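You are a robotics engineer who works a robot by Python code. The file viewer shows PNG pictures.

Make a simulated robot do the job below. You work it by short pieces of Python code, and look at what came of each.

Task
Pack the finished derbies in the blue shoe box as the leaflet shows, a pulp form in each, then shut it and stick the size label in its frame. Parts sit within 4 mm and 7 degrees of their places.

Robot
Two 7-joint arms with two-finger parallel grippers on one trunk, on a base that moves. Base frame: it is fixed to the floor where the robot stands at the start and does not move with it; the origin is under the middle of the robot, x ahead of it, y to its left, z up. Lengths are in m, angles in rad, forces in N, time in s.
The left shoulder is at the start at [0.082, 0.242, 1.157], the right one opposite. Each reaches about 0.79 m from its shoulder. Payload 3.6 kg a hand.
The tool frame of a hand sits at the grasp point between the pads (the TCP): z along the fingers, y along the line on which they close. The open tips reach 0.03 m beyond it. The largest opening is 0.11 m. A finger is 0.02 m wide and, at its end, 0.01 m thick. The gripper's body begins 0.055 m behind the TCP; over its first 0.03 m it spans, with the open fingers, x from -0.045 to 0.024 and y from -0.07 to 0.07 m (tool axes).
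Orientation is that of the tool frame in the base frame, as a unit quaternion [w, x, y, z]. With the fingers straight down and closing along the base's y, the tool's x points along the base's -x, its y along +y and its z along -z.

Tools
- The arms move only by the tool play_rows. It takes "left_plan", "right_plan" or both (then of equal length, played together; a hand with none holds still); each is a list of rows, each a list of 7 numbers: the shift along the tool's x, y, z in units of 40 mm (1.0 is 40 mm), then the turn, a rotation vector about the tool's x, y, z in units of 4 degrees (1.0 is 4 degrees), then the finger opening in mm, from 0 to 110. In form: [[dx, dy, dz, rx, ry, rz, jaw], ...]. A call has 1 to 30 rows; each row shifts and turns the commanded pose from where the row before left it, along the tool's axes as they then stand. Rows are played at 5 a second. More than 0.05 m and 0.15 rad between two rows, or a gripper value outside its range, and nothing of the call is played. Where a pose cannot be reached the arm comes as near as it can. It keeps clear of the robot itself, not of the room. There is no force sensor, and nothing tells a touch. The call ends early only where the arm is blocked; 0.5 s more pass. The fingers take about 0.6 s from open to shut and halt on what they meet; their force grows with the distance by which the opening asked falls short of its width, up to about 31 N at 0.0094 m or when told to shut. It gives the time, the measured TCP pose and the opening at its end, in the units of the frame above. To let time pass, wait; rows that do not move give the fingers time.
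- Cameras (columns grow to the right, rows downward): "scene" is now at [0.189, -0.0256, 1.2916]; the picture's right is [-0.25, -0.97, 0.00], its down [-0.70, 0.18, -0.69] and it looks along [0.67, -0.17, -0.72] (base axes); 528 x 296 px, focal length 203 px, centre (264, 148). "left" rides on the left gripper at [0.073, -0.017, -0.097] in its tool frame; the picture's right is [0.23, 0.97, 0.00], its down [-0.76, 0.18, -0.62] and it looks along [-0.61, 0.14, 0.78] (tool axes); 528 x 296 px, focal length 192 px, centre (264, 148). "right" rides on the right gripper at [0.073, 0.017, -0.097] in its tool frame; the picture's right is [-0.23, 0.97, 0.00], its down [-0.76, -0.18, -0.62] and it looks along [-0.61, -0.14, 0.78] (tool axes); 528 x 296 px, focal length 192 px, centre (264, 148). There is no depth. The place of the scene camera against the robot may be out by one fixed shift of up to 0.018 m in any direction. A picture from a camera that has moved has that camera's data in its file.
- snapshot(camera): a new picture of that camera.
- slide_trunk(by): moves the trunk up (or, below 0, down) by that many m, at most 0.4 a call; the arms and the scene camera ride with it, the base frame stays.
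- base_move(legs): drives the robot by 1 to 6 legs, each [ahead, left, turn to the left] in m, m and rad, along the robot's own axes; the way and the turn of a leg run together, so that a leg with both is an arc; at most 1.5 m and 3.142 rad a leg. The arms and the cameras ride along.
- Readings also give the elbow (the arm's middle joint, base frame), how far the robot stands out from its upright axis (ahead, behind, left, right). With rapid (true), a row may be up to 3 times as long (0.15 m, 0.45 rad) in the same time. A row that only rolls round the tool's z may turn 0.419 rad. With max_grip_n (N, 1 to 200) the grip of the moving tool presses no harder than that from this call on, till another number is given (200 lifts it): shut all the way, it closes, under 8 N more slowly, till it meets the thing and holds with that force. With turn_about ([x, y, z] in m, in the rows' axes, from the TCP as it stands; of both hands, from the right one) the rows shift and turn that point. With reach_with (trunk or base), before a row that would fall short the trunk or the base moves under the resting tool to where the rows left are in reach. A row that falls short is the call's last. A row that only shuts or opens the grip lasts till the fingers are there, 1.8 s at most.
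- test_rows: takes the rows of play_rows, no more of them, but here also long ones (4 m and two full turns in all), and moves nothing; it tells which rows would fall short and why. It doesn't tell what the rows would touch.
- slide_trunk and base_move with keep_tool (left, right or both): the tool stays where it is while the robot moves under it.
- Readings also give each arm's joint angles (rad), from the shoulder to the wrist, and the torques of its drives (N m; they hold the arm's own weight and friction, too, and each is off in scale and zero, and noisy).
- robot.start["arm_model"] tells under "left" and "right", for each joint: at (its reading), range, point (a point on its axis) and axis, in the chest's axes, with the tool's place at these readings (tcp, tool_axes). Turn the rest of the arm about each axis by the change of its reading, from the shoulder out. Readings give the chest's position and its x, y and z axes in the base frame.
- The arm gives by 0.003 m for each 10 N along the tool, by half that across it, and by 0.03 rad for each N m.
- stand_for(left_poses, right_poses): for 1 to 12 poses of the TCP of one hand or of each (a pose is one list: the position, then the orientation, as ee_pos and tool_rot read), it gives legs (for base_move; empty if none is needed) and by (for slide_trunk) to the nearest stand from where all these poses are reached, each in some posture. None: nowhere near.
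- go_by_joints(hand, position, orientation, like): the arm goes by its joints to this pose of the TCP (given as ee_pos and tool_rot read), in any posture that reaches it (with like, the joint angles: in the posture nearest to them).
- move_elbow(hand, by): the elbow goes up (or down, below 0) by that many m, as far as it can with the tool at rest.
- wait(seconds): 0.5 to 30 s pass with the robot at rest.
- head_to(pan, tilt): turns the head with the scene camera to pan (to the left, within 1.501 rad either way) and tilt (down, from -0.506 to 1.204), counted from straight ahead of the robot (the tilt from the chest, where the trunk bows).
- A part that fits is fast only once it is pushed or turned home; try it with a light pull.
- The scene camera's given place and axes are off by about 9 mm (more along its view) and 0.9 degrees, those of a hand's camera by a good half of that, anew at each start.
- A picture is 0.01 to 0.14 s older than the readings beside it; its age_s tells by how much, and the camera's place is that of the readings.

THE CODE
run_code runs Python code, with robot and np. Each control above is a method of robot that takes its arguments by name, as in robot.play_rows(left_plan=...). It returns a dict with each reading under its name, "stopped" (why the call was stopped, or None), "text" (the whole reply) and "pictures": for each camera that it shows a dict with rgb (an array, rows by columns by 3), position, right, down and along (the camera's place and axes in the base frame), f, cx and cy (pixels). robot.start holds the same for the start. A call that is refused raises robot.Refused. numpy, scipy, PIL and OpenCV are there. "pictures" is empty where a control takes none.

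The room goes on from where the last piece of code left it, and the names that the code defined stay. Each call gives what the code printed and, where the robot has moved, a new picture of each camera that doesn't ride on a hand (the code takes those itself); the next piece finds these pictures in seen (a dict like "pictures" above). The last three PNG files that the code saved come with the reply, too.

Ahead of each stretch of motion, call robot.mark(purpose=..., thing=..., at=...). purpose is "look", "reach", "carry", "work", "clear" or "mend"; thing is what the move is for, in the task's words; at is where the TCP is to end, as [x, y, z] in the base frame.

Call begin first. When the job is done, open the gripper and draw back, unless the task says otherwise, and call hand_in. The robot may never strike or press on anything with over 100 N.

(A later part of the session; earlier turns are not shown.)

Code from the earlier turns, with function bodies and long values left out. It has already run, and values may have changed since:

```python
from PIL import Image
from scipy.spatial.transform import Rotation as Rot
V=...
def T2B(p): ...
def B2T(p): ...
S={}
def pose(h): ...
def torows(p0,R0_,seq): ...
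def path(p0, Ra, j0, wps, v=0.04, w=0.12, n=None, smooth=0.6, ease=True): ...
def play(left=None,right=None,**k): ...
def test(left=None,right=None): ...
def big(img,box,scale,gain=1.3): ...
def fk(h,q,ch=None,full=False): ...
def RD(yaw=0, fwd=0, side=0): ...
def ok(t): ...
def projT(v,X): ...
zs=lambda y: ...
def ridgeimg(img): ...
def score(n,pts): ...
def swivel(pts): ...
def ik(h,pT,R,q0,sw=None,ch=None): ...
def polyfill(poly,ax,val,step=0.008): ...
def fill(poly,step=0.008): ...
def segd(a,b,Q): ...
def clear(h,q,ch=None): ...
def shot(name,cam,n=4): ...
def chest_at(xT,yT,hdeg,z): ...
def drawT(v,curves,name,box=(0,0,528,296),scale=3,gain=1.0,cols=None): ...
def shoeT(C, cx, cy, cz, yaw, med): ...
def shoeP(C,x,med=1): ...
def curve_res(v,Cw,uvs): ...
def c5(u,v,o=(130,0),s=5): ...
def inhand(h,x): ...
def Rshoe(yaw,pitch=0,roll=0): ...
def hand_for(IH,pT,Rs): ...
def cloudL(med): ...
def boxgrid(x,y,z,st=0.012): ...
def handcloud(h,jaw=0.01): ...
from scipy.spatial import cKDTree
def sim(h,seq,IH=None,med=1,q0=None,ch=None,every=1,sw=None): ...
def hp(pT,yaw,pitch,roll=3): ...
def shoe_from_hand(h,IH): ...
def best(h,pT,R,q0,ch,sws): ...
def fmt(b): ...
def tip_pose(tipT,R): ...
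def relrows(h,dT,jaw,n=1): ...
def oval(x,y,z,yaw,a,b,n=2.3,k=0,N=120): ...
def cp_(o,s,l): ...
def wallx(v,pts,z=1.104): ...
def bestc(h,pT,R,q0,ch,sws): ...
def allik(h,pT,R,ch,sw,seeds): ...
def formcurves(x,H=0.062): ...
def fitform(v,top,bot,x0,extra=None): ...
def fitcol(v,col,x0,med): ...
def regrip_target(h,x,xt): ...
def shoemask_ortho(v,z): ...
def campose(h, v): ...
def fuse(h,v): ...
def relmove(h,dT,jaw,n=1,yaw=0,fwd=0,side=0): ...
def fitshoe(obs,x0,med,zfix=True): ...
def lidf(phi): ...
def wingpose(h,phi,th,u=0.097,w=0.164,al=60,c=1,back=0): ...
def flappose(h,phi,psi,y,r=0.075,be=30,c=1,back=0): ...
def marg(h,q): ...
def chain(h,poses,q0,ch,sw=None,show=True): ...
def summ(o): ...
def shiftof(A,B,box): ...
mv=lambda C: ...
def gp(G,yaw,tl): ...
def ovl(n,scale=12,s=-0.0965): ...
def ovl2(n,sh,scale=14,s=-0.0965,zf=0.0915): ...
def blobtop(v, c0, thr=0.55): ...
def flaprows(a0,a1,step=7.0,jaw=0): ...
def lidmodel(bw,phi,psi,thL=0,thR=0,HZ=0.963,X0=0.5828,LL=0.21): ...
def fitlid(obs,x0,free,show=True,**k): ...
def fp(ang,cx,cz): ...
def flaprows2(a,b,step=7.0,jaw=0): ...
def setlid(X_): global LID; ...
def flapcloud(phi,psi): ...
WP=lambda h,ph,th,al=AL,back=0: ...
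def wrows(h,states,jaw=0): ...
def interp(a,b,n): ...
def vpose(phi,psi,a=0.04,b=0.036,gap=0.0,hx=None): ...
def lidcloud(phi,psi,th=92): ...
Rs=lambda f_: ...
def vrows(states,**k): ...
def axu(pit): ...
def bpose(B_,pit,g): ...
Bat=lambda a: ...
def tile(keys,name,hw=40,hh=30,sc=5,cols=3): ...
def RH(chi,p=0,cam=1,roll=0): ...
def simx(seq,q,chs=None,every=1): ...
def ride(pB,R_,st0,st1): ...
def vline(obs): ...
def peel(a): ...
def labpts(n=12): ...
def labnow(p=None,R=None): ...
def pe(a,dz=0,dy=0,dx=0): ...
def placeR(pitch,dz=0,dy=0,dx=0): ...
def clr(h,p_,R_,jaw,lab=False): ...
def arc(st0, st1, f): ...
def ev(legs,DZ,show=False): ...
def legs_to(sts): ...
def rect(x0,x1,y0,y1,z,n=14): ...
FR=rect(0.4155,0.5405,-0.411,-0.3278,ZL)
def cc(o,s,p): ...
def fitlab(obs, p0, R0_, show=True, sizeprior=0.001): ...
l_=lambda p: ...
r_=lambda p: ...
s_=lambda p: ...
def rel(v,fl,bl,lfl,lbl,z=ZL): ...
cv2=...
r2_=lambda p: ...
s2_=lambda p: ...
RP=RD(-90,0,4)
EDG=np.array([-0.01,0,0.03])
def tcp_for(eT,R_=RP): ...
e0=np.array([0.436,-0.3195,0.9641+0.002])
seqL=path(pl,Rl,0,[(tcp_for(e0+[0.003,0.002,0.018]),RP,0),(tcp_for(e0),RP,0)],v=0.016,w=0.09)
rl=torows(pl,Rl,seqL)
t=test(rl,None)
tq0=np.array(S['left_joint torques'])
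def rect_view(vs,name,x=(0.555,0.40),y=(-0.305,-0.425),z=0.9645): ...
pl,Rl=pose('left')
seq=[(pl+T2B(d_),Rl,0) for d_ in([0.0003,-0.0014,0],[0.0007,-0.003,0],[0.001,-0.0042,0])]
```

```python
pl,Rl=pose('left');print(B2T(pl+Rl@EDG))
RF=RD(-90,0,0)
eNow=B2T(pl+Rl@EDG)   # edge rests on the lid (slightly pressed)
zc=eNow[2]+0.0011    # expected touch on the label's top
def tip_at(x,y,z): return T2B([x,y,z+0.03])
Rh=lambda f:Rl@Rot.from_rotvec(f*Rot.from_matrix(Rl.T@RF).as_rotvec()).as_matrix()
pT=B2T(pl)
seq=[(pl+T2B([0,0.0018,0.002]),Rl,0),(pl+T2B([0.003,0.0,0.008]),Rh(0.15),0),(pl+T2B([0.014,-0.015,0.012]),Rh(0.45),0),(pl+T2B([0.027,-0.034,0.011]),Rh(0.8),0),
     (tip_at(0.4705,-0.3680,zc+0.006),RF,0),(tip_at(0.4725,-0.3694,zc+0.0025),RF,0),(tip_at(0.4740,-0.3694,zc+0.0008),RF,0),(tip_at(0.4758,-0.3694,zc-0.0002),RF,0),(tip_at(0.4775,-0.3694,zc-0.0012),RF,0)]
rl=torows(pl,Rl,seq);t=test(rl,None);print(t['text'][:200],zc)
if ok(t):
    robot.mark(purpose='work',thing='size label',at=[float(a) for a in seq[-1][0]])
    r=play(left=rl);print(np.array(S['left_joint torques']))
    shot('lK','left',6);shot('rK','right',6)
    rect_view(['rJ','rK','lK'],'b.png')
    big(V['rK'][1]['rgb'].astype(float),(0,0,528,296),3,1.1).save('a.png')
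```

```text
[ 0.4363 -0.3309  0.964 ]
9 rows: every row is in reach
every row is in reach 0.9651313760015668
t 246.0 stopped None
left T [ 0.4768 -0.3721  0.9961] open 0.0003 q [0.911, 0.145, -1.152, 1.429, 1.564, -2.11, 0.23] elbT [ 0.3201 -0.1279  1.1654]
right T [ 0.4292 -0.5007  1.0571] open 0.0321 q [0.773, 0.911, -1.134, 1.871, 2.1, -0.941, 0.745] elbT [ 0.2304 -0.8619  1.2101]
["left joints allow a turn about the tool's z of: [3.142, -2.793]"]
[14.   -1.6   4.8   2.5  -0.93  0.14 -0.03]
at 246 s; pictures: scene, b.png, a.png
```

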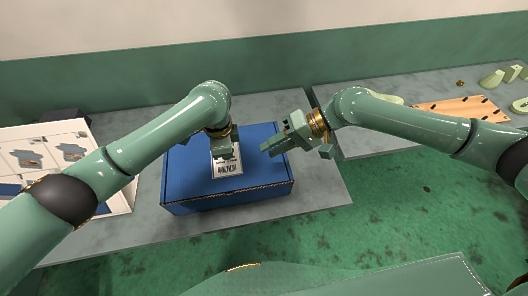

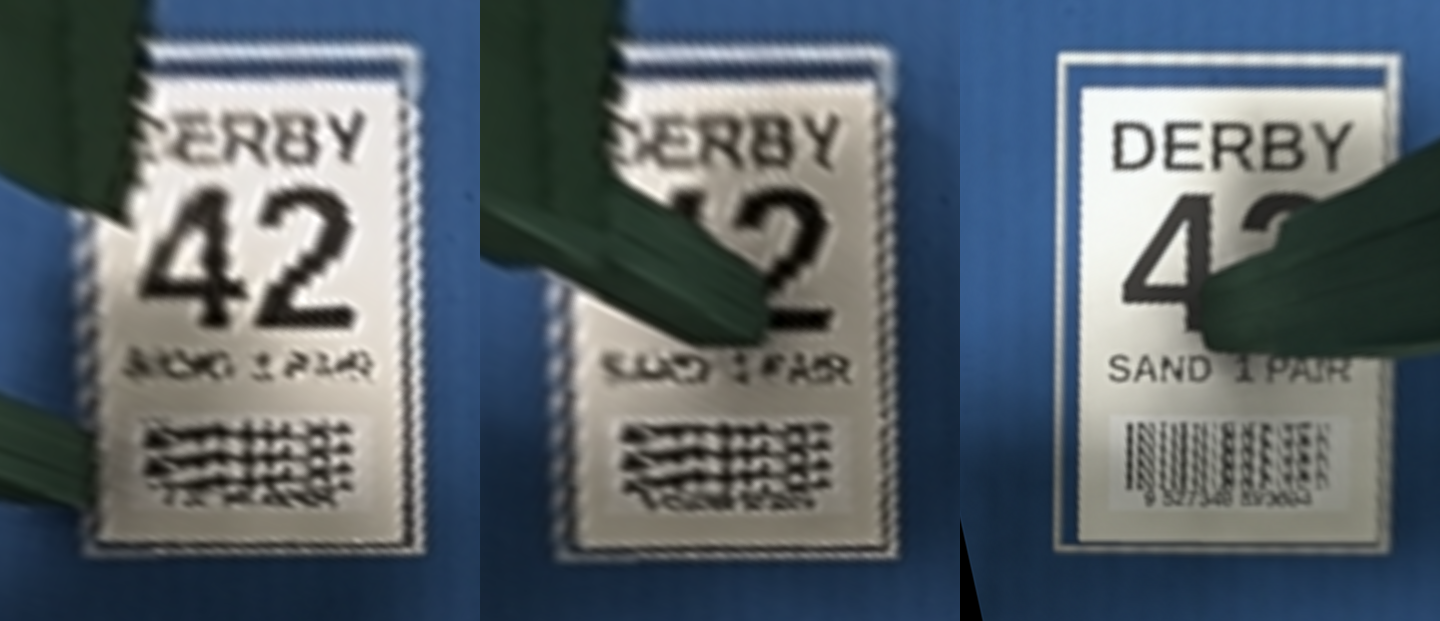

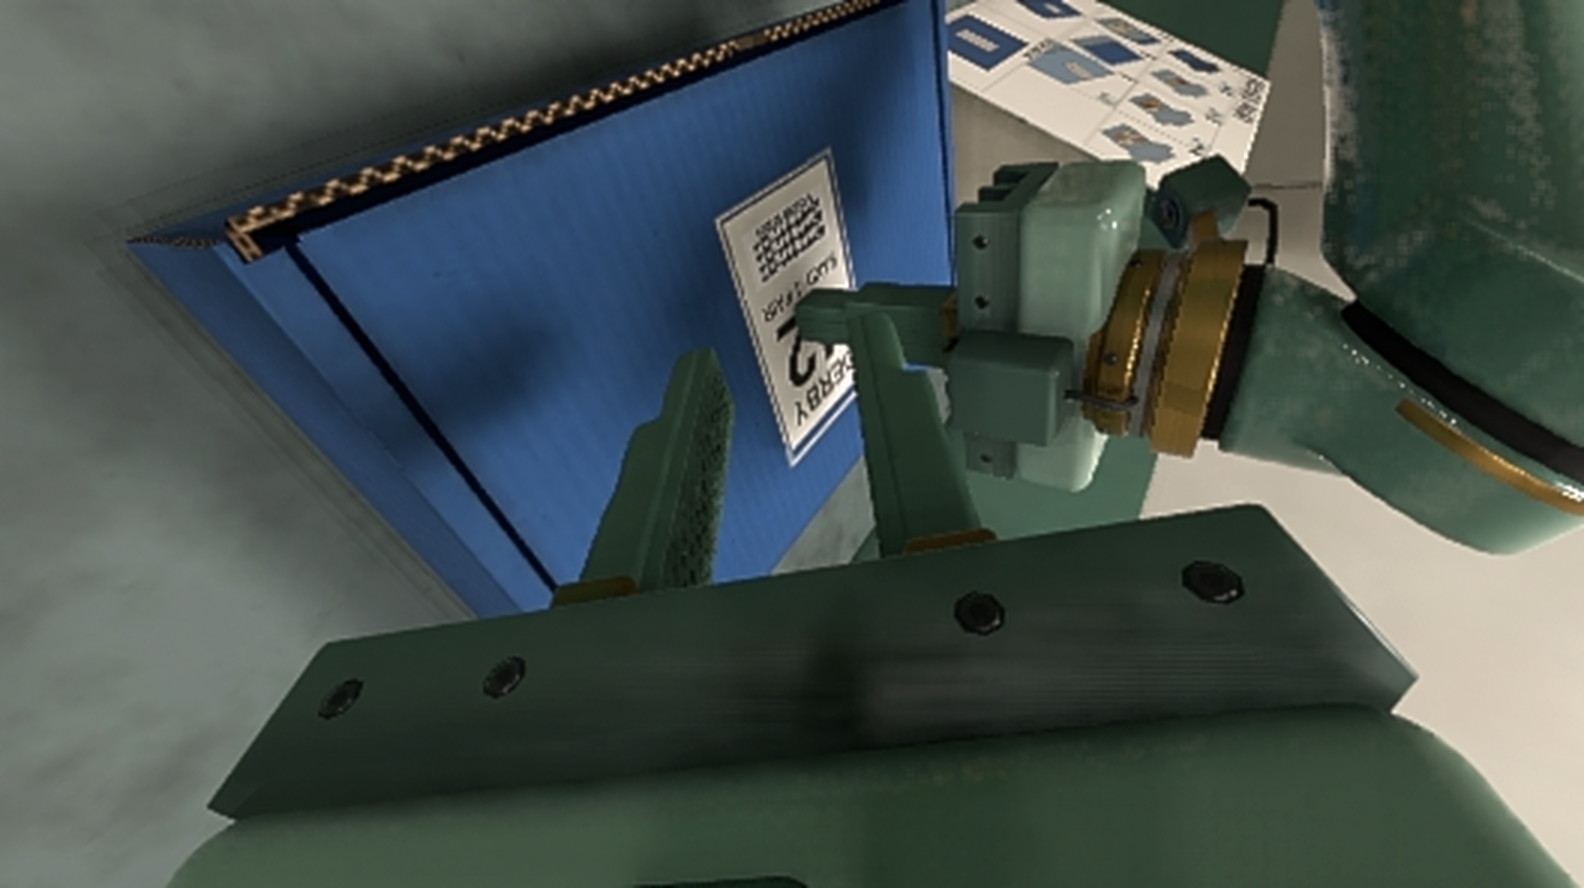

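```python
def shift(a,b,box):
    x0,y0,x1,y1=box;A=V[a][1]['rgb'].astype(np.float32).mean(2)[y0:y1,x0:x1];B=V[b][1]['rgb'].astype(np.float32).mean(2)[y0:y1,x0:x1]
    W=np.eye(2,3,dtype=np.float32)
    try:
        cc_,W=cv2.findTransformECC(A,B,W,cv2.MOTION_TRANSLATION,(3,200,1e-6),None,1);return W[:,2].round(2),round(cc_,3)
    except Exception as e: return None
B={'lid front corner':(92,76,112,94),'box foot':(36,72,62,90),'wall ear':(72,66,90,88),'leaflet':(318,4,345,22),'frame BR':(258,150,272,160)}
for a,b in(('rG','rH'),('rH','rI'),('rI','rJ'),('rJ','rK')):
    print(a,b,{k:shift(a,b,v) for k,v in B.items()})
def jac(h):
    q=np.array(S[h+'_joint angles']);f=lambda q:(lambda a:a[0]+a[1]@np.array([0,0,0.03]))(fk(h,q))
    return np.array([B2T(f(q+1e-4*np.eye(7)[i])-f(q))/1e-4 for i in range(7)])
print(jac('left').round(3))
ims=[big(V[v][1]['rgb'].astype(float),(30,50,150,120),6,1.3) for v in('rG','rK')]
Image.fromarray(np.hstack([np.array(i) for i in ims])).save('a.png')
```

```text
rG rH {'lid front corner': (array([-0.22,  1.13], dtype=float32), 0.981), 'box foot': (array([0.  , 0.86], dtype=float32), 0.944), 'wall ear': (array([-0.09,  1.31], dtype=float32), 0.965), 'leaflet': (array([-3.45, -0.95], dtype=float32), 0.508), 'frame BR': (array([-0.06,  0.53], dtype=float32), 0.888)}
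rH rI {'lid front corner': (array([-0.32,  0.78], dtype=float32), 0.983), 'box foot': (array([-0.09,  0.61], dtype=float32), 0.92), 'wall ear': (array([-0.43,  0.72], dtype=float32), 0.955), 'leaflet': (array([-0.21,  0.11], dtype=float32), 0.813), 'frame BR': (array([-0.17,  0.33], dtype=float32), 0.917)}
rI rJ {'lid front corner': (array([-0.01,  0.14], dtype=float32), 0.995), 'box foot': (array([0.03, 0.02], dtype=float32), 0.975), 'wall ear': (array([0.02, 0.08], dtype=float32), 0.995), 'leaflet': (array([0.85, 0.54], dtype=float32), 0.91), 'frame BR': (array([-0.05,  0.01], dtype=float32), 0.997)}
rJ rK {'lid front corner': (array([0.98, 0.24], dtype=float32), 0.982), 'box foot': (array([0.96, 0.19], dtype=float32), 0.906), 'wall ear': (array([1.18, 0.32], dtype=float32), 0.949), 'leaflet': (array([-1.99, -0.77], dtype=float32), 0.505), 'frame BR': (array([ 0.15, -0.04], dtype=float32), 0.976)}
[[ 0.392  0.001  0.402]
 [ 0.171  0.56  -0.145]
 [ 0.2   -0.042  0.229]
 [-0.099 -0.223  0.194]
 [-0.192 -0.103  0.   ]
 [-0.044 -0.186  0.   ]
 [ 0.    -0.     0.   ]]
at 246 s; pictures: a.png
```

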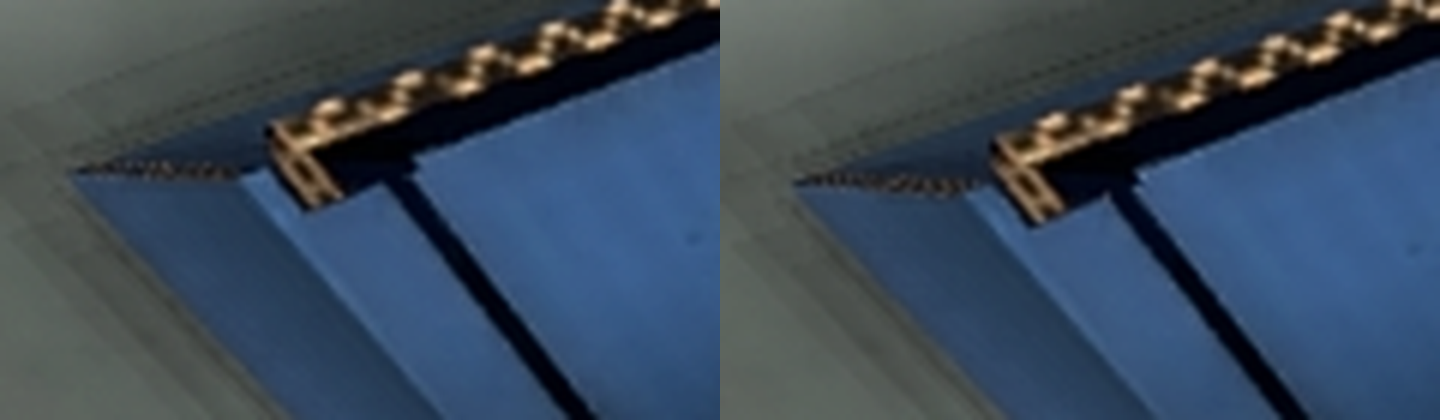

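```python
pl,Rl=pose('left');tqK=np.array(S['left_joint torques'])
seq=[(pl+T2B(d_),Rl,0) for d_ in([-0.0005,0,-0.001],[-0.001,0,-0.002],[-0.0012,0,-0.0025],[-0.0012,0,-0.0025],[-0.0012,0,-0.0025])]
robot.mark(purpose='work',thing='size label',at=[float(a) for a in seq[-1][0]])
r=play(left=torows(pl,Rl,seq));tqL=np.array(S['left_joint torques']);print(tqL)
J=jac('left');print('dF',np.linalg.lstsq(J,tqL-tqK,rcond=None)[0].round(1))
shot('lL','left',6);shot('rL','right',6)
print({k:shift('rK','rL',v) for k,v in B.items()})
rect_view(['rK','rL','lL'],'b.png')
ims=[big(V[v][1]['rgb'].astype(float),(30,50,150,120),6,1.3) for v in('rK','rL')]
Image.fromarray(np.hstack([np.array(i) for i in ims])).save('a.png')
```

```text
t 247.1 stopped None
left T [ 0.4768 -0.3721  0.9959] open 0.0003 q [0.909, 0.147, -1.152, 1.433, 1.56, -2.107, 0.23] elbT [ 0.3201 -0.1279  1.1654]
right T [ 0.4292 -0.5007  1.057 ] open 0.0321 q [0.773, 0.911, -1.134, 1.871, 2.1, -0.941, 0.745] elbT [ 0.2304 -0.8619  1.2101]
["left joints allow a turn about the tool's z of: [3.142, -2.793]"]
[11.19 -0.89  3.3   2.34 -0.32  0.06 -0.02]
dF [-5.2  2.3 -1.8]
{'lid front corner': (array([0.08, 0.15], dtype=float32), 0.992), 'box foot': (array([-0.1 ,  0.09], dtype=float32), 0.97), 'wall ear': (array([-0.01,  0.07], dtype=float32), 0.992), 'leaflet': (array([-0.02,  0.03], dtype=float32), 1.0), 'frame BR': (array([0.02, 0.08], dtype=float32), 0.994)}
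at 247 s; pictures: scene, b.png, a.png
```

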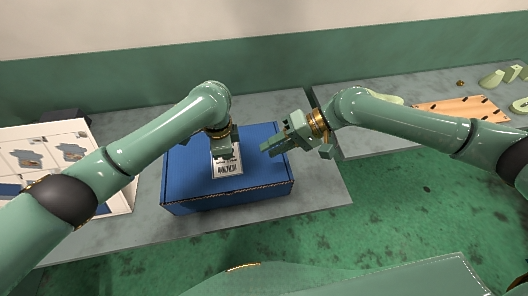

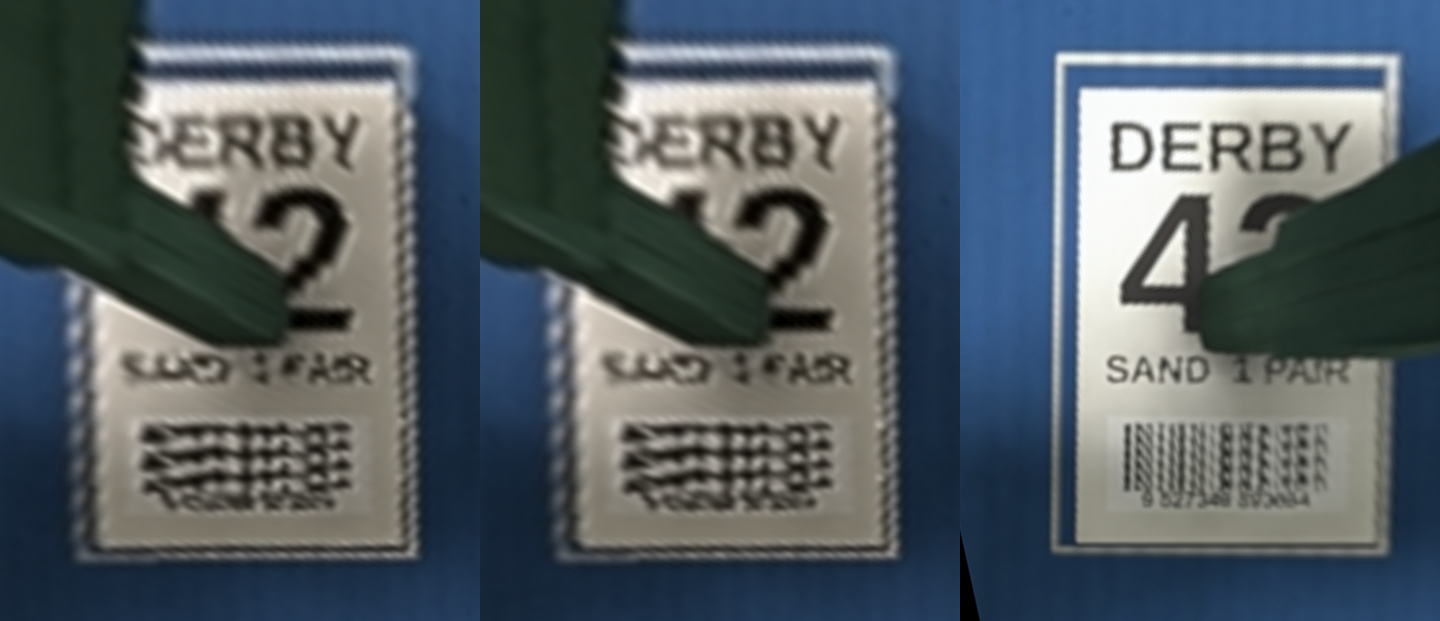

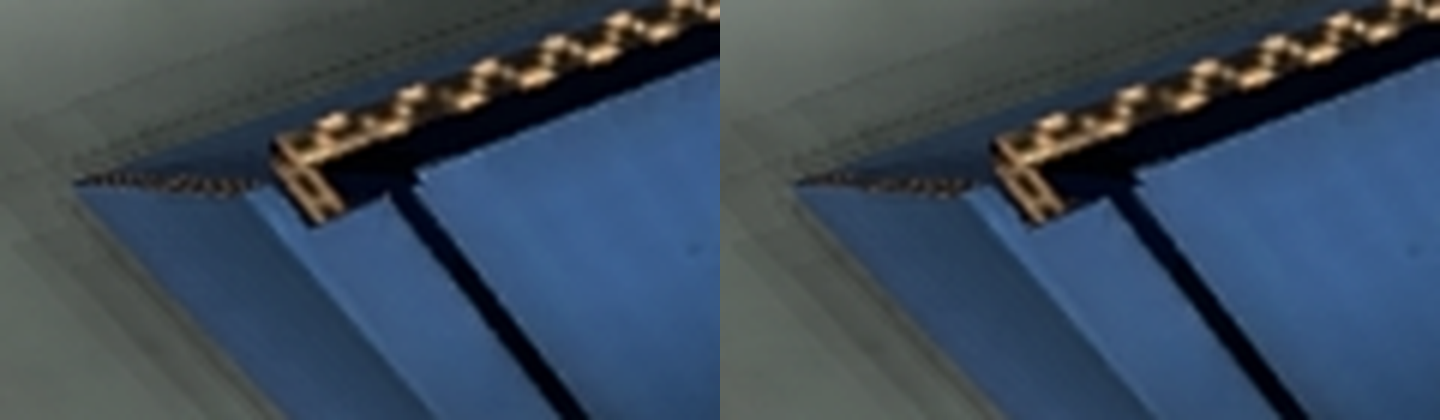

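```python
pl,Rl=pose('left')
# commanded pose lies below the measured one by the press
pc=tip_at(0.4775-0.0012,-0.3694,zc-0.0012-0.0025);print(B2T(pc),B2T(pl))
RQ=RD(0,-4,0)
zl=0.9640   # model height of the edge when it rested lightly on the lid
pre=tcp_for(np.array([0.4130,-0.3694,zl+0.003]),RQ)
wps=[(pl+T2B([-0.002,0,0.010]),RD(-86,0,0),0),(tcp_for(np.array([0.425,-0.3694,zl+0.014]),RD(-15,-3,0)),RD(-15,-3,0),0),(pre,RQ,0)]
seqL=path(pl,Rl,0,wps,v=0.012,w=0.135)
rl=torows(pl,Rl,seqL);t=test(rl,None);print(len(rl),t['text'][:200])
pr,Rr=pose('right');H=B2T(handcloud('right',0.032)@Rr.T+pr)
print([round(float(cKDTree(H).query(B2T(handcloud('left',0)@A.T+a))[0].min()),3) for a,A,j in seqL])
print([round(float(B2T(handcloud('left',0)@A.T+a)[:,2].min()),4) for a,A,j in seqL])
```

```text
[ 0.4763 -0.3694  0.9914] [ 0.4768 -0.3721  0.9959]
14 rows: every row is in reach
14 every row is in reach
[0.044, 0.041, 0.039, 0.039, 0.039, 0.038, 0.035, 0.033, 0.033, 0.033, 0.034, 0.035, 0.035, 0.036]
[0.9717, 0.976, 0.9762, 0.9764, 0.9766, 0.9768, 0.977, 0.9772, 0.9774, 0.9776, 0.977, 0.9728, 0.9688, 0.967]
at 247 s; pictures: scene
```

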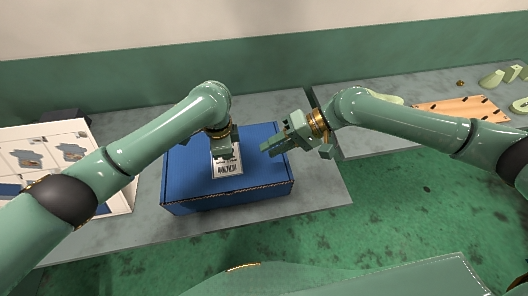

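```python
robot.mark(purpose='work',thing='size label',at=[float(a) for a in pl+[0,0,-0.0048]])
r=play(left=torows(pl,Rl,[(pl+[0,0,-d_],Rl,0) for d_ in(0.0035,0.0048,0.0048,0.0048)]));tqM=np.array(S['left_joint torques']);print(tqM)
shot('rM','right',4);print({k:shift('rL','rM',v) for k,v in B.items()})
pl,Rl=pose('left')
seqL=[(pl+[0,0,0.003],Rl,0)]+path(pl+[0,0,0.003],Rl,0,[(pl+T2B([-0.002,0,0.010]),RD(-84,0,0),0)]+wps[1:],v=0.012,w=0.135)
robot.mark(purpose='reach',thing='size label',at=[float(a) for a in pre])
r=play(left=torows(pl,Rl,seqL));print(np.array(S['left_joint torques']))
shot('lN','left',6);shot('rN','right',6);shot('sN','scene',4)
pl,Rl=pose('left');print(B2T(pl+Rl@EDG))
rect_view(['rL','rN','lN'],'b.png',x=(0.555,0.39))
big(V['rN'][1]['rgb'].astype(float),(220,30,320,160),8,1.0).save('a.png')
```

```text
t 248.0 stopped None
left T [ 0.4767 -0.3721  0.9957] open 0.0003 q [0.909, 0.145, -1.152, 1.429, 1.555, -2.105, 0.225] elbT [ 0.3201 -0.1279  1.1654]
right T [ 0.4276 -0.5012  1.0587] open 0.0321 q [0.773, 0.911, -1.134, 1.871, 2.1, -0.941, 0.745] elbT [ 0.2304 -0.8619  1.2101]
["left joints allow a turn about the tool's z of: [3.142, -2.793]"]
[ 7.72 -0.69  1.26  0.48 -0.32  0.3  -0.01]
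{'lid front corner': (array([0.52, 1.  ], dtype=float32), 0.993), 'box foot': (array([0.49, 0.79], dtype=float32), 0.901), 'wall ear': (array([0.61, 1.15], dtype=float32), 0.979), 'leaflet': (array([-0.1 ,  0.28], dtype=float32), 0.969), 'frame BR': (array([-0.01,  0.29], dtype=float32), 0.945)}
t 251.4 stopped None
left T [ 0.4108 -0.3686  0.9948] open 0.0003 q [0.902, 0.243, -1.276, 1.679, 1.695, -2.14, 2.026] elbT [ 0.3164 -0.1009  1.1631]
right T [ 0.4292 -0.5024  1.057 ] open 0.0321 q [0.773, 0.911, -1.134, 1.873, 2.1, -0.942, 0.747] elbT [ 0.2285 -0.8622  1.2048]
["left joints allow a turn about the tool's z of: [5.061, -1.047]"]
[4.72 0.   0.87 2.23 1.31 0.5  0.  ]
[ 0.419  -0.3687  0.9643]
at 251 s; pictures: scene, b.png, a.png
```

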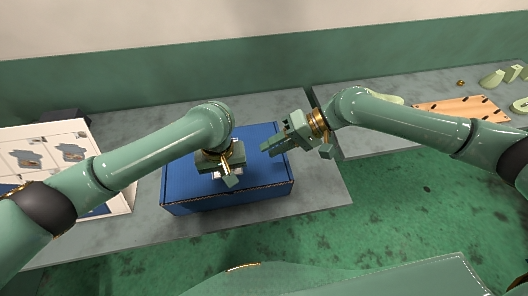

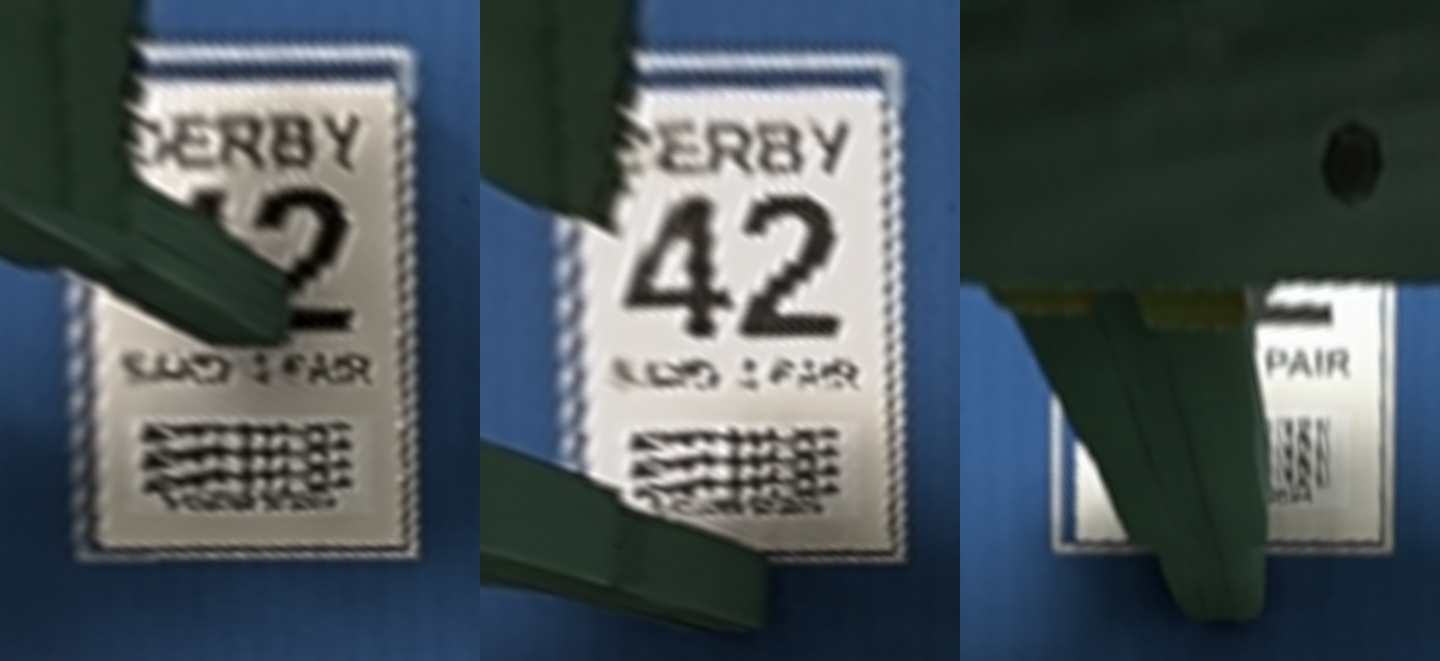

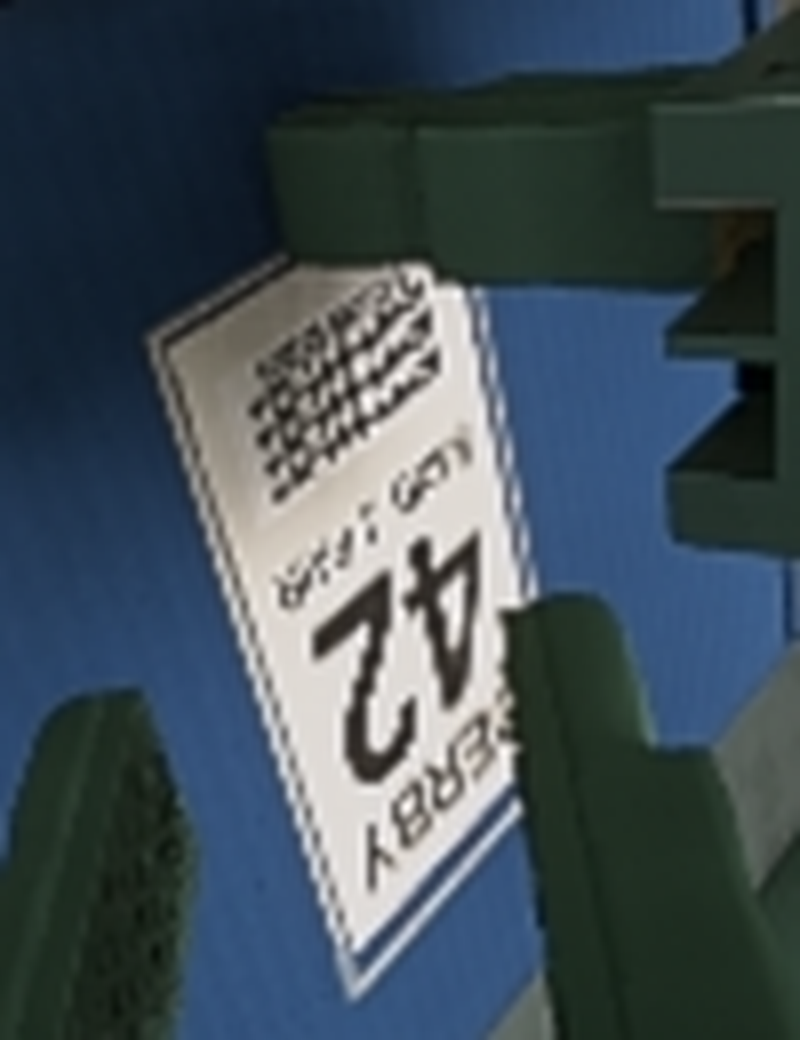

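```python
print({k:shift('rL','rN',v) for k,v in B.items()})
ims=[big(V[v][1]['rgb'].astype(float),(30,50,150,120),6,1.3) for v in('rG','rN')]
Image.fromarray(np.hstack([np.array(i) for i in ims])).save('a.png')
big(V['lN'][1]['rgb'].astype(float),(0,0,528,296),3,1.1).save('b.png')
ims=[big(V[v][1]['rgb'].astype(float),(150,110,310,225),5,1.2) for v in('sA','sN')]
Image.fromarray(np.hstack([np.array(i) for i in ims])).save('c.png')
cmd=T2B([0.4763,-0.3694,0.9914-0.0048])+(pre-T2B([0.4767,-0.3721,0.9957]));print(B2T(cmd),B2T(pl),B2T(pre))
```

```text
{'lid front corner': (array([-0.86, -1.92], dtype=float32), 0.991), 'box foot': (array([-0.12, -1.13], dtype=float32), 0.906), 'wall ear': (array([-1.1 , -2.22], dtype=float32), 0.963), 'leaflet': (array([-0.93, -0.9 ], dtype=float32), 0.764), 'frame BR': (array([ 0.09, -0.63], dtype=float32), 0.961)}
[ 0.4047 -0.3667  0.9885] [ 0.4108 -0.3686  0.9948] [ 0.4051 -0.3694  0.9976]
at 251 s; pictures: a.png, b.png, c.png
```

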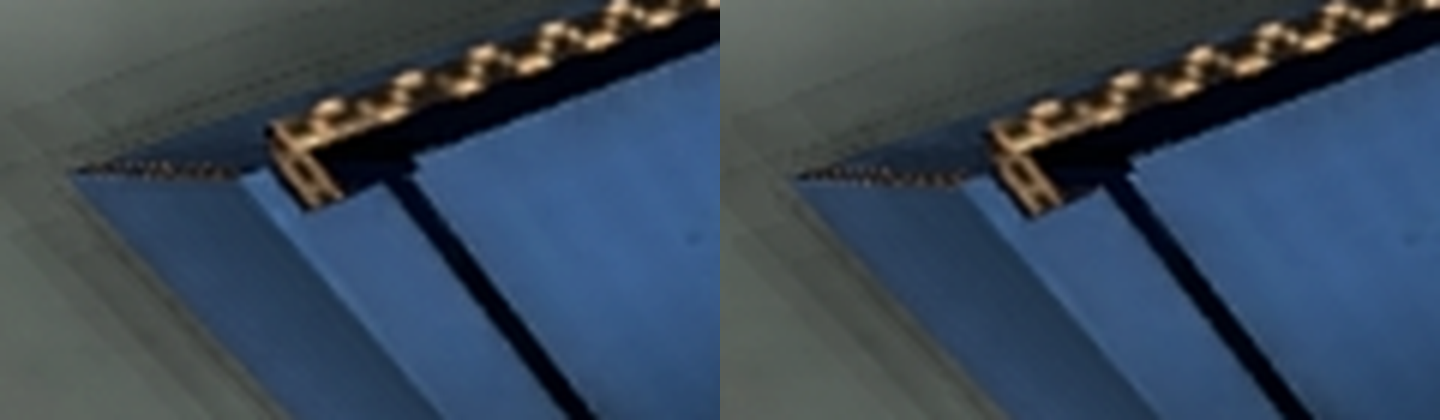

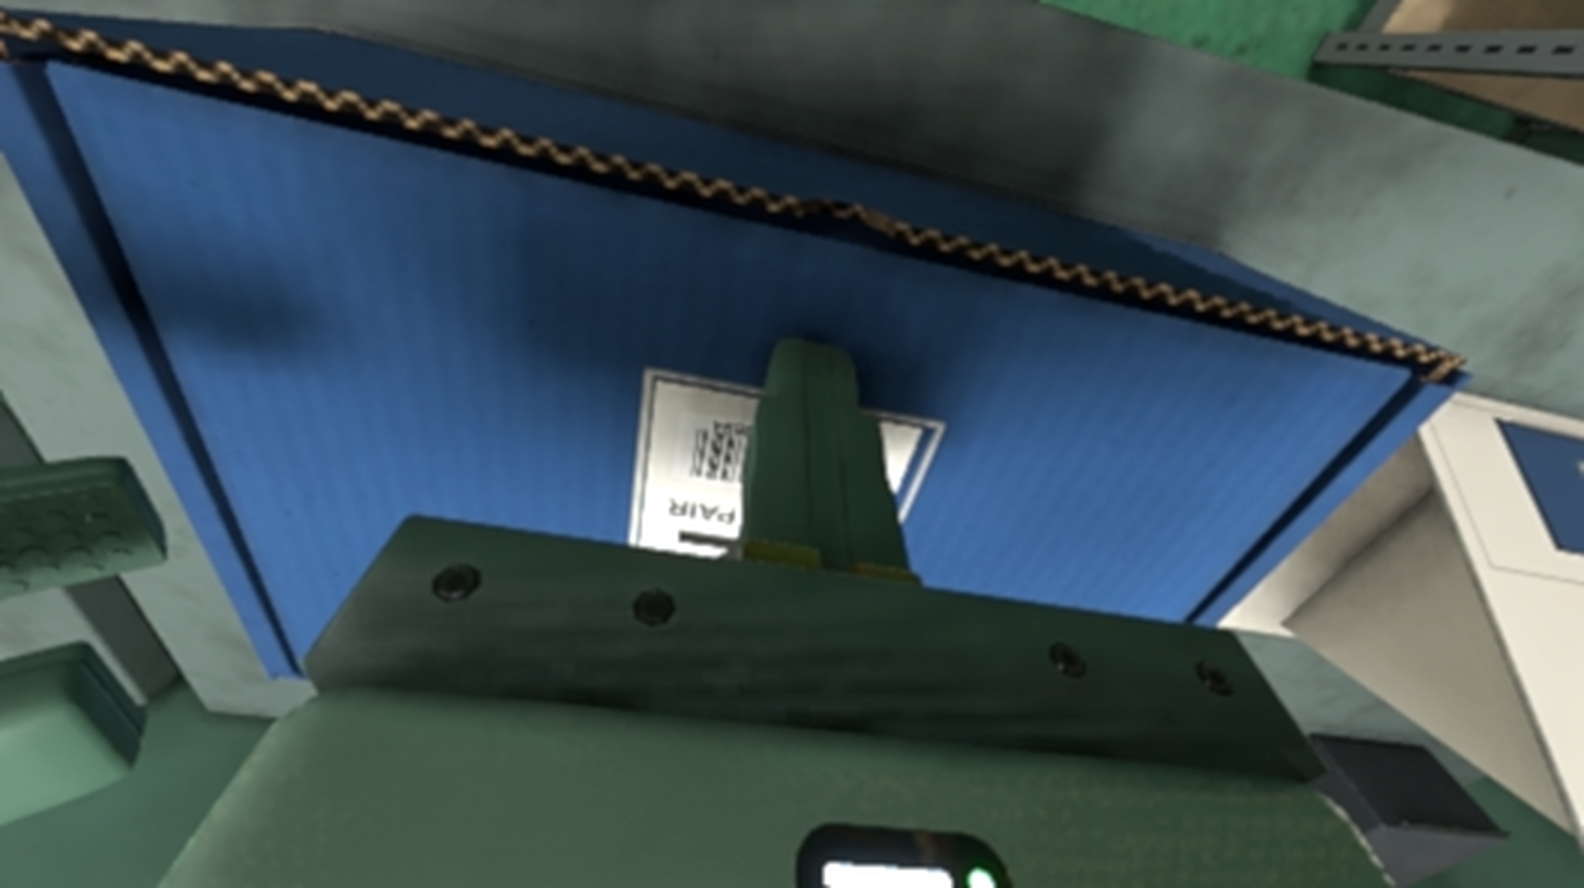

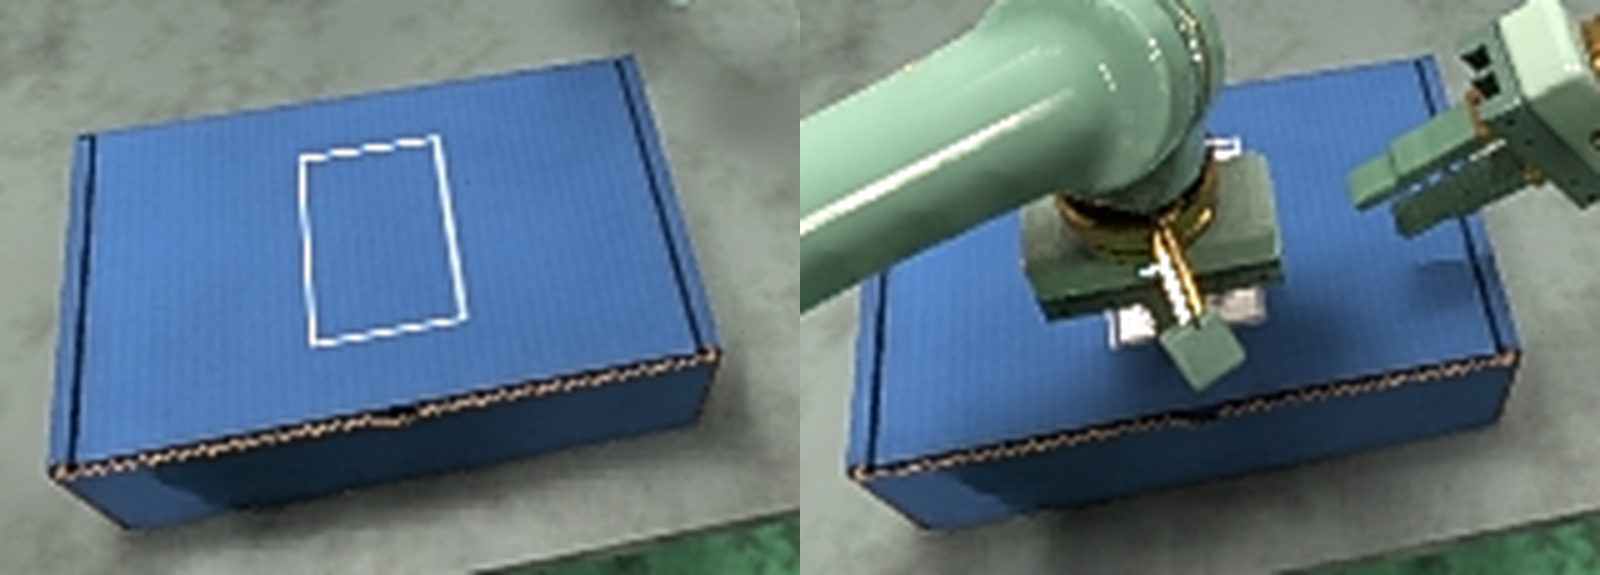

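```python
c0_=B2T(cmd);RQc=pose('left')[1]
tg=[(0.4065,-0.3675,0.9920),(0.4075,-0.368,0.9946),(0.4095,-0.368,0.9946),(0.4120,-0.368,0.9946),(0.4145,-0.368,0.9946)]
seq=[(T2B(a),RQ,0) for a in tg]
robot.mark(purpose='work',thing='size label',at=[float(a) for a in seq[-1][0]])
r=play(left=torows(cmd,RQ,seq));cmd=seq[-1][0];print(np.array(S['left_joint torques']))
shot('lO','left',6);shot('rO','right',6)
pl,Rl=pose('left');print(B2T(pl+Rl@EDG))
rect_view(['rN','rO','lN','lO'],'b.png',x=(0.555,0.39))
big(V['rO'][1]['rgb'].astype(float),(220,30,320,160),8,1.0).save('a.png')
```

```text
t 252.9 stopped None
left T [ 0.4132 -0.3695  0.9955] open 0.0003 q [0.915, 0.232, -1.271, 1.642, 1.717, -2.138, 2.004] elbT [ 0.3206 -0.1024  1.1643]
right T [ 0.4298 -0.5014  1.0573] open 0.0321 q [0.775, 0.913, -1.134, 1.874, 2.1, -0.942, 0.749] elbT [ 0.2285 -0.8622  1.2048]
["left joints allow a turn about the tool's z of: [5.061, -1.047]"]
[14.72 -1.67  6.02  2.66 -0.76 -0.2  -0.06]
[ 0.4208 -0.3697  0.9648]
at 253 s; pictures: scene, b.png, a.png
```

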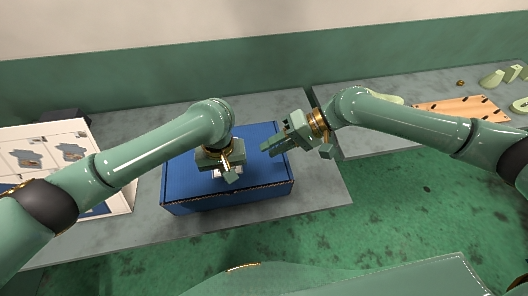

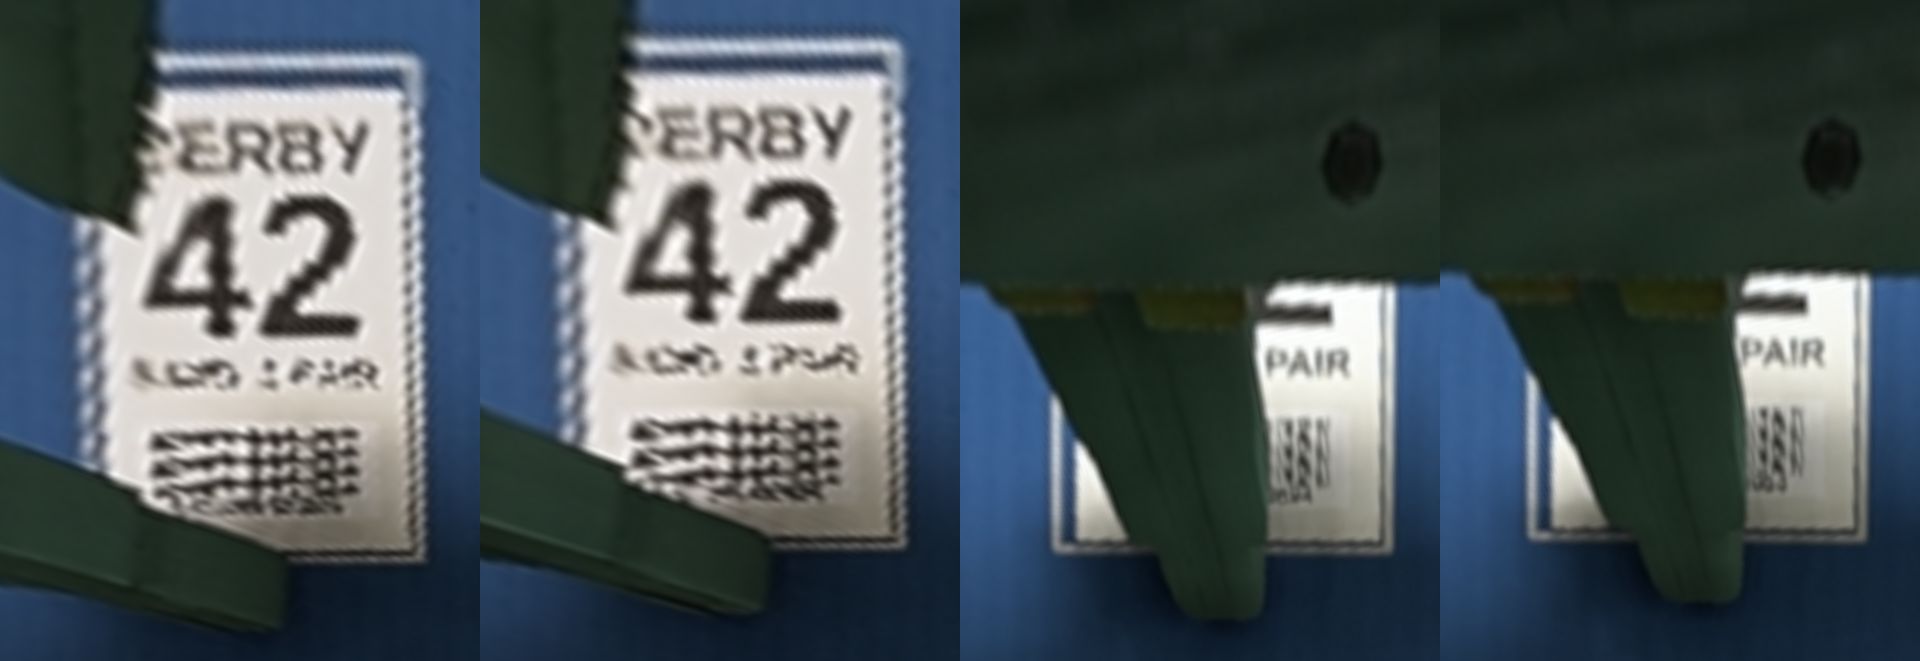

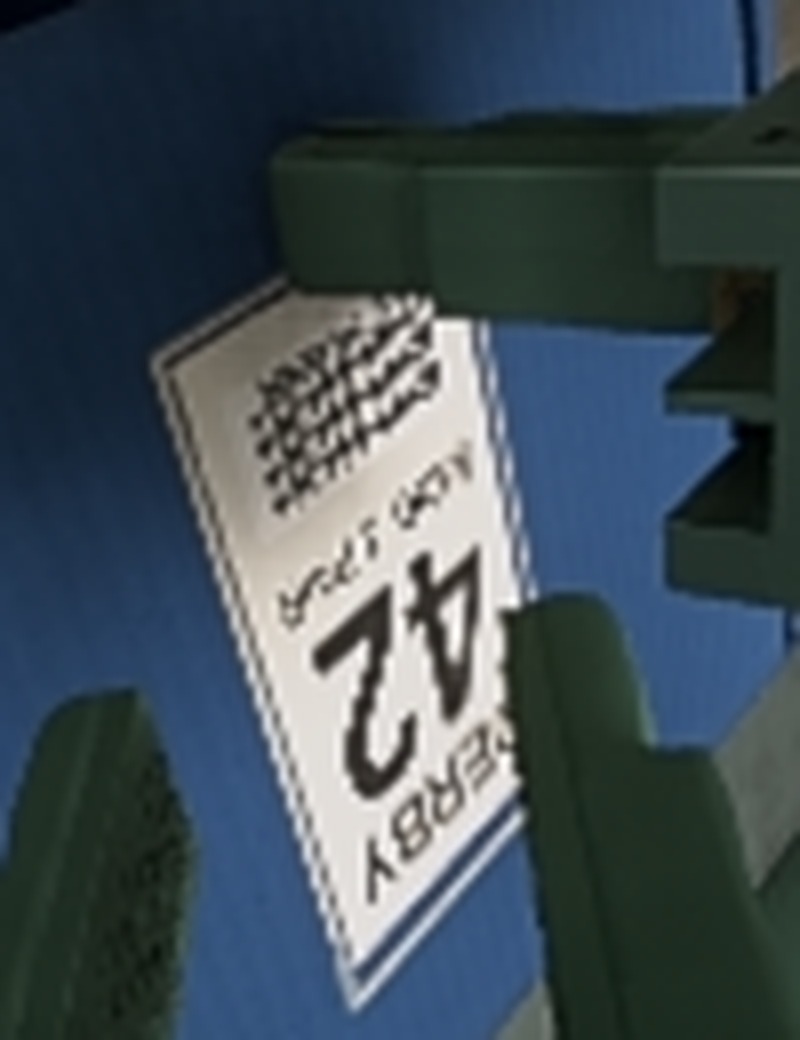

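```python
B['table']=(5,10,60,60);B['wall corner']=(330,30,400,80)
for a,b in(('rG','rO'),('rN','rO')):print(a,b,{k:shift(a,b,v) for k,v in B.items()})
shot('sO','scene',6)
SB={'box FR top':(283,174,300,188),'box FR foot':(280,188,298,202),'lid BR':(264,116,282,130),'box FL top':(156,198,172,210),'box FL foot':(168,208,186,220),'last':(328,82,405,116),'table corner':(340,192,360,212)}
for a,b in(('sG','sN'),('sG','sO')):print(a,b,{k:shift(a,b,v) for k,v in SB.items()})
ims=[big(V[v][1]['rgb'].astype(float),(30,50,150,120),6,1.3) for v in('rG','rO')]
Image.fromarray(np.hstack([np.array(i) for i in ims])).save('a.png')
ims=[big(V[v][1]['rgb'].astype(float),(200,100,330,190),6,1.1) for v in('lN','lO')]
Image.fromarray(np.hstack([np.array(i) for i in ims])).save('b.png')
```

```text
rG rO {'lid front corner': (array([2.3 , 4.41], dtype=float32), 0.932), 'box foot': (array([0.52, 1.72], dtype=float32), 0.935), 'wall ear': (array([-0.17,  1.4 ], dtype=float32), 0.914), 'leaflet': (array([-0.46,  0.61], dtype=float32), 0.963), 'frame BR': (array([-0.21,  1.54], dtype=float32), 0.963), 'table': None, 'wall corner': None}
rN rO {'lid front corner': (array([2.95, 4.43], dtype=float32), 0.941), 'box foot': (array([0.38, 0.99], dtype=float32), 0.902), 'wall ear': (array([0.29, 1.1 ], dtype=float32), 0.971), 'leaflet': (array([0.2 , 0.35], dtype=float32), 0.751), 'frame BR': (array([0.13, 1.47], dtype=float32), 0.885), 'table': (array([5.38, 3.09], dtype=float32), 0.961), 'wall corner': (array([-1.7 , 10.06], dtype=float32), 0.946)}
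sG sN {'box FR top': (array([-0.13,  0.12], dtype=float32), 0.963), 'box FR foot': (array([-0.03,  0.07], dtype=float32), 0.998), 'lid BR': (array([-0.01,  0.18], dtype=float32), 0.958), 'box FL top': (array([-0.14,  0.2 ], dtype=float32), 0.89), 'box FL foot': (array([-0.34, -0.61], dtype=float32), 0.753), 'last': (array([0.05, 0.03], dtype=float32), 0.993), 'table corner': (array([-0.03,  0.01], dtype=float32), 0.997)}
sG sO {'box FR top': (array([-0.06, -0.29], dtype=float32), 0.905), 'box FR foot': (array([ 0.03, -0.37], dtype=float32), 0.958), 'lid BR': (array([-0.18, -0.53], dtype=float32), 0.896), 'box FL top': (array([ 0.18, -0.24], dtype=float32), 0.895), 'box FL foot': (array([ 0.23, -0.37], dtype=float32), 0.859), 'last': (array([ 0.02, -0.04], dtype=float32), 0.989), 'table corner': (array([-0.12, -0.16], dtype=float32), 0.978)}
at 253 s; pictures: a.png, b.png
```

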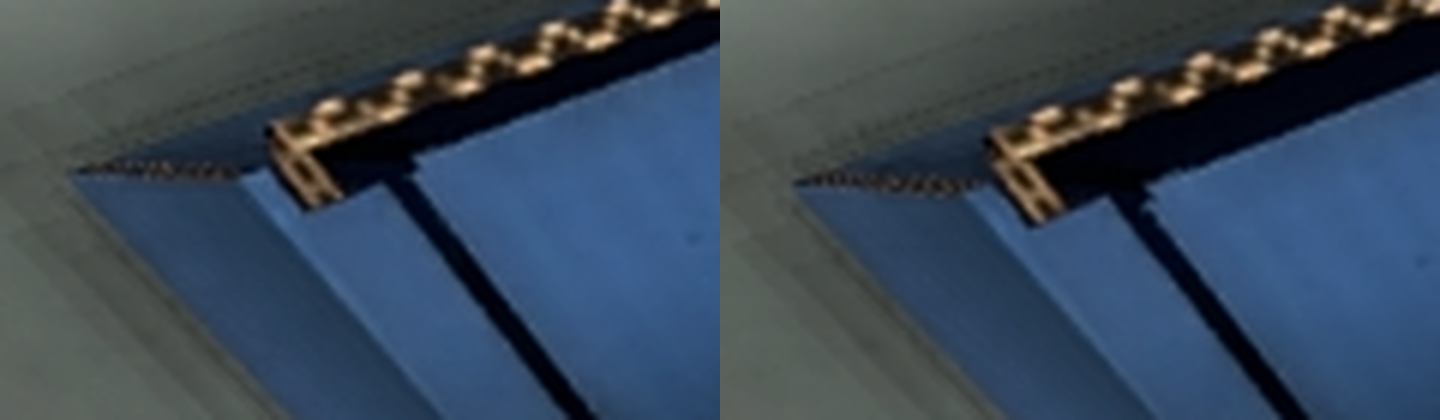

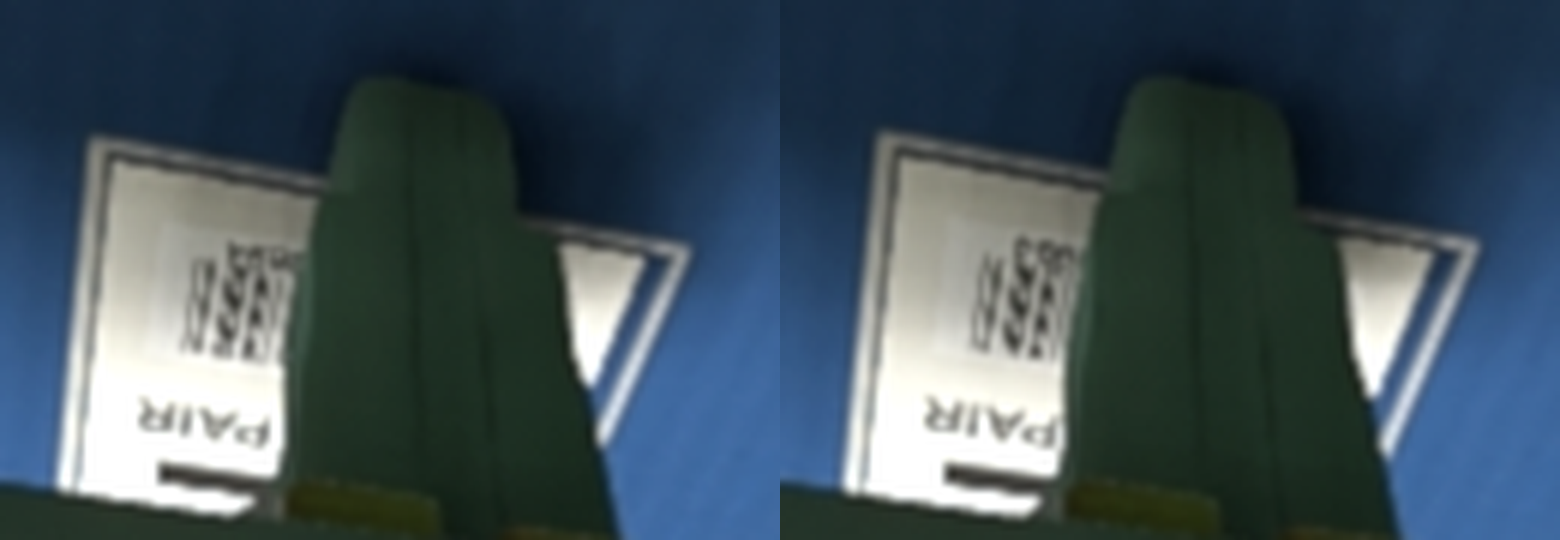

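```python
tg=[(0.4125,-0.368,0.9940),(0.4100,-0.368,0.9936),(0.4085,-0.368,0.9936),(0.4078,-0.368,0.9936)]
seq=[(T2B(a),RQ,0) for a in tg]
robot.mark(purpose='mend',thing='blue shoe box',at=[float(a) for a in seq[-1][0]])
r=play(left=torows(cmd,RQ,seq));cmd=seq[-1][0];print(np.array(S['left_joint torques']))
shot('lP','left',6);shot('rP','right',6)
for a,b in(('rG','rP'),):print(a,b,{k:shift(a,b,v) for k,v in list(B.items())[:5]})
ims=[big(V[v][1]['rgb'].astype(float),(30,50,150,120),6,1.3) for v in('rG','rP')]
Image.fromarray(np.hstack([np.array(i) for i in ims])).save('a.png')
ims=[big(V[v][1]['rgb'].astype(float),(200,100,330,190),6,1.1) for v in('lO','lP')]
Image.fromarray(np.hstack([np.array(i) for i in ims])).save('b.png')
```

```text
t 253.9 stopped None
left T [ 0.4101 -0.3702  0.9952] open 0.0003 q [0.909, 0.241, -1.279, 1.67, 1.707, -2.136, 2.023] elbT [ 0.3168 -0.1014  1.1678]
right T [ 0.43   -0.5016  1.0555] open 0.0321 q [0.773, 0.913, -1.134, 1.873, 2.1, -0.942, 0.747] elbT [ 0.2285 -0.8622  1.2048]
["left joints allow a turn about the tool's z of: [5.061, -1.047]"]
[10.46 -1.29  4.01  4.07  0.59  0.2   0.06]
rG rP {'lid front corner': (array([2.67, 3.85], dtype=float32), 0.975), 'box foot': (array([0.27, 0.74], dtype=float32), 0.921), 'wall ear': (array([-0.5, -0.1], dtype=float32), 0.935), 'leaflet': (array([-0.84,  0.07], dtype=float32), 0.825), 'frame BR': (array([0.21, 1.32], dtype=float32), 0.88)}
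at 254 s; pictures: scene, a.png, b.png
```

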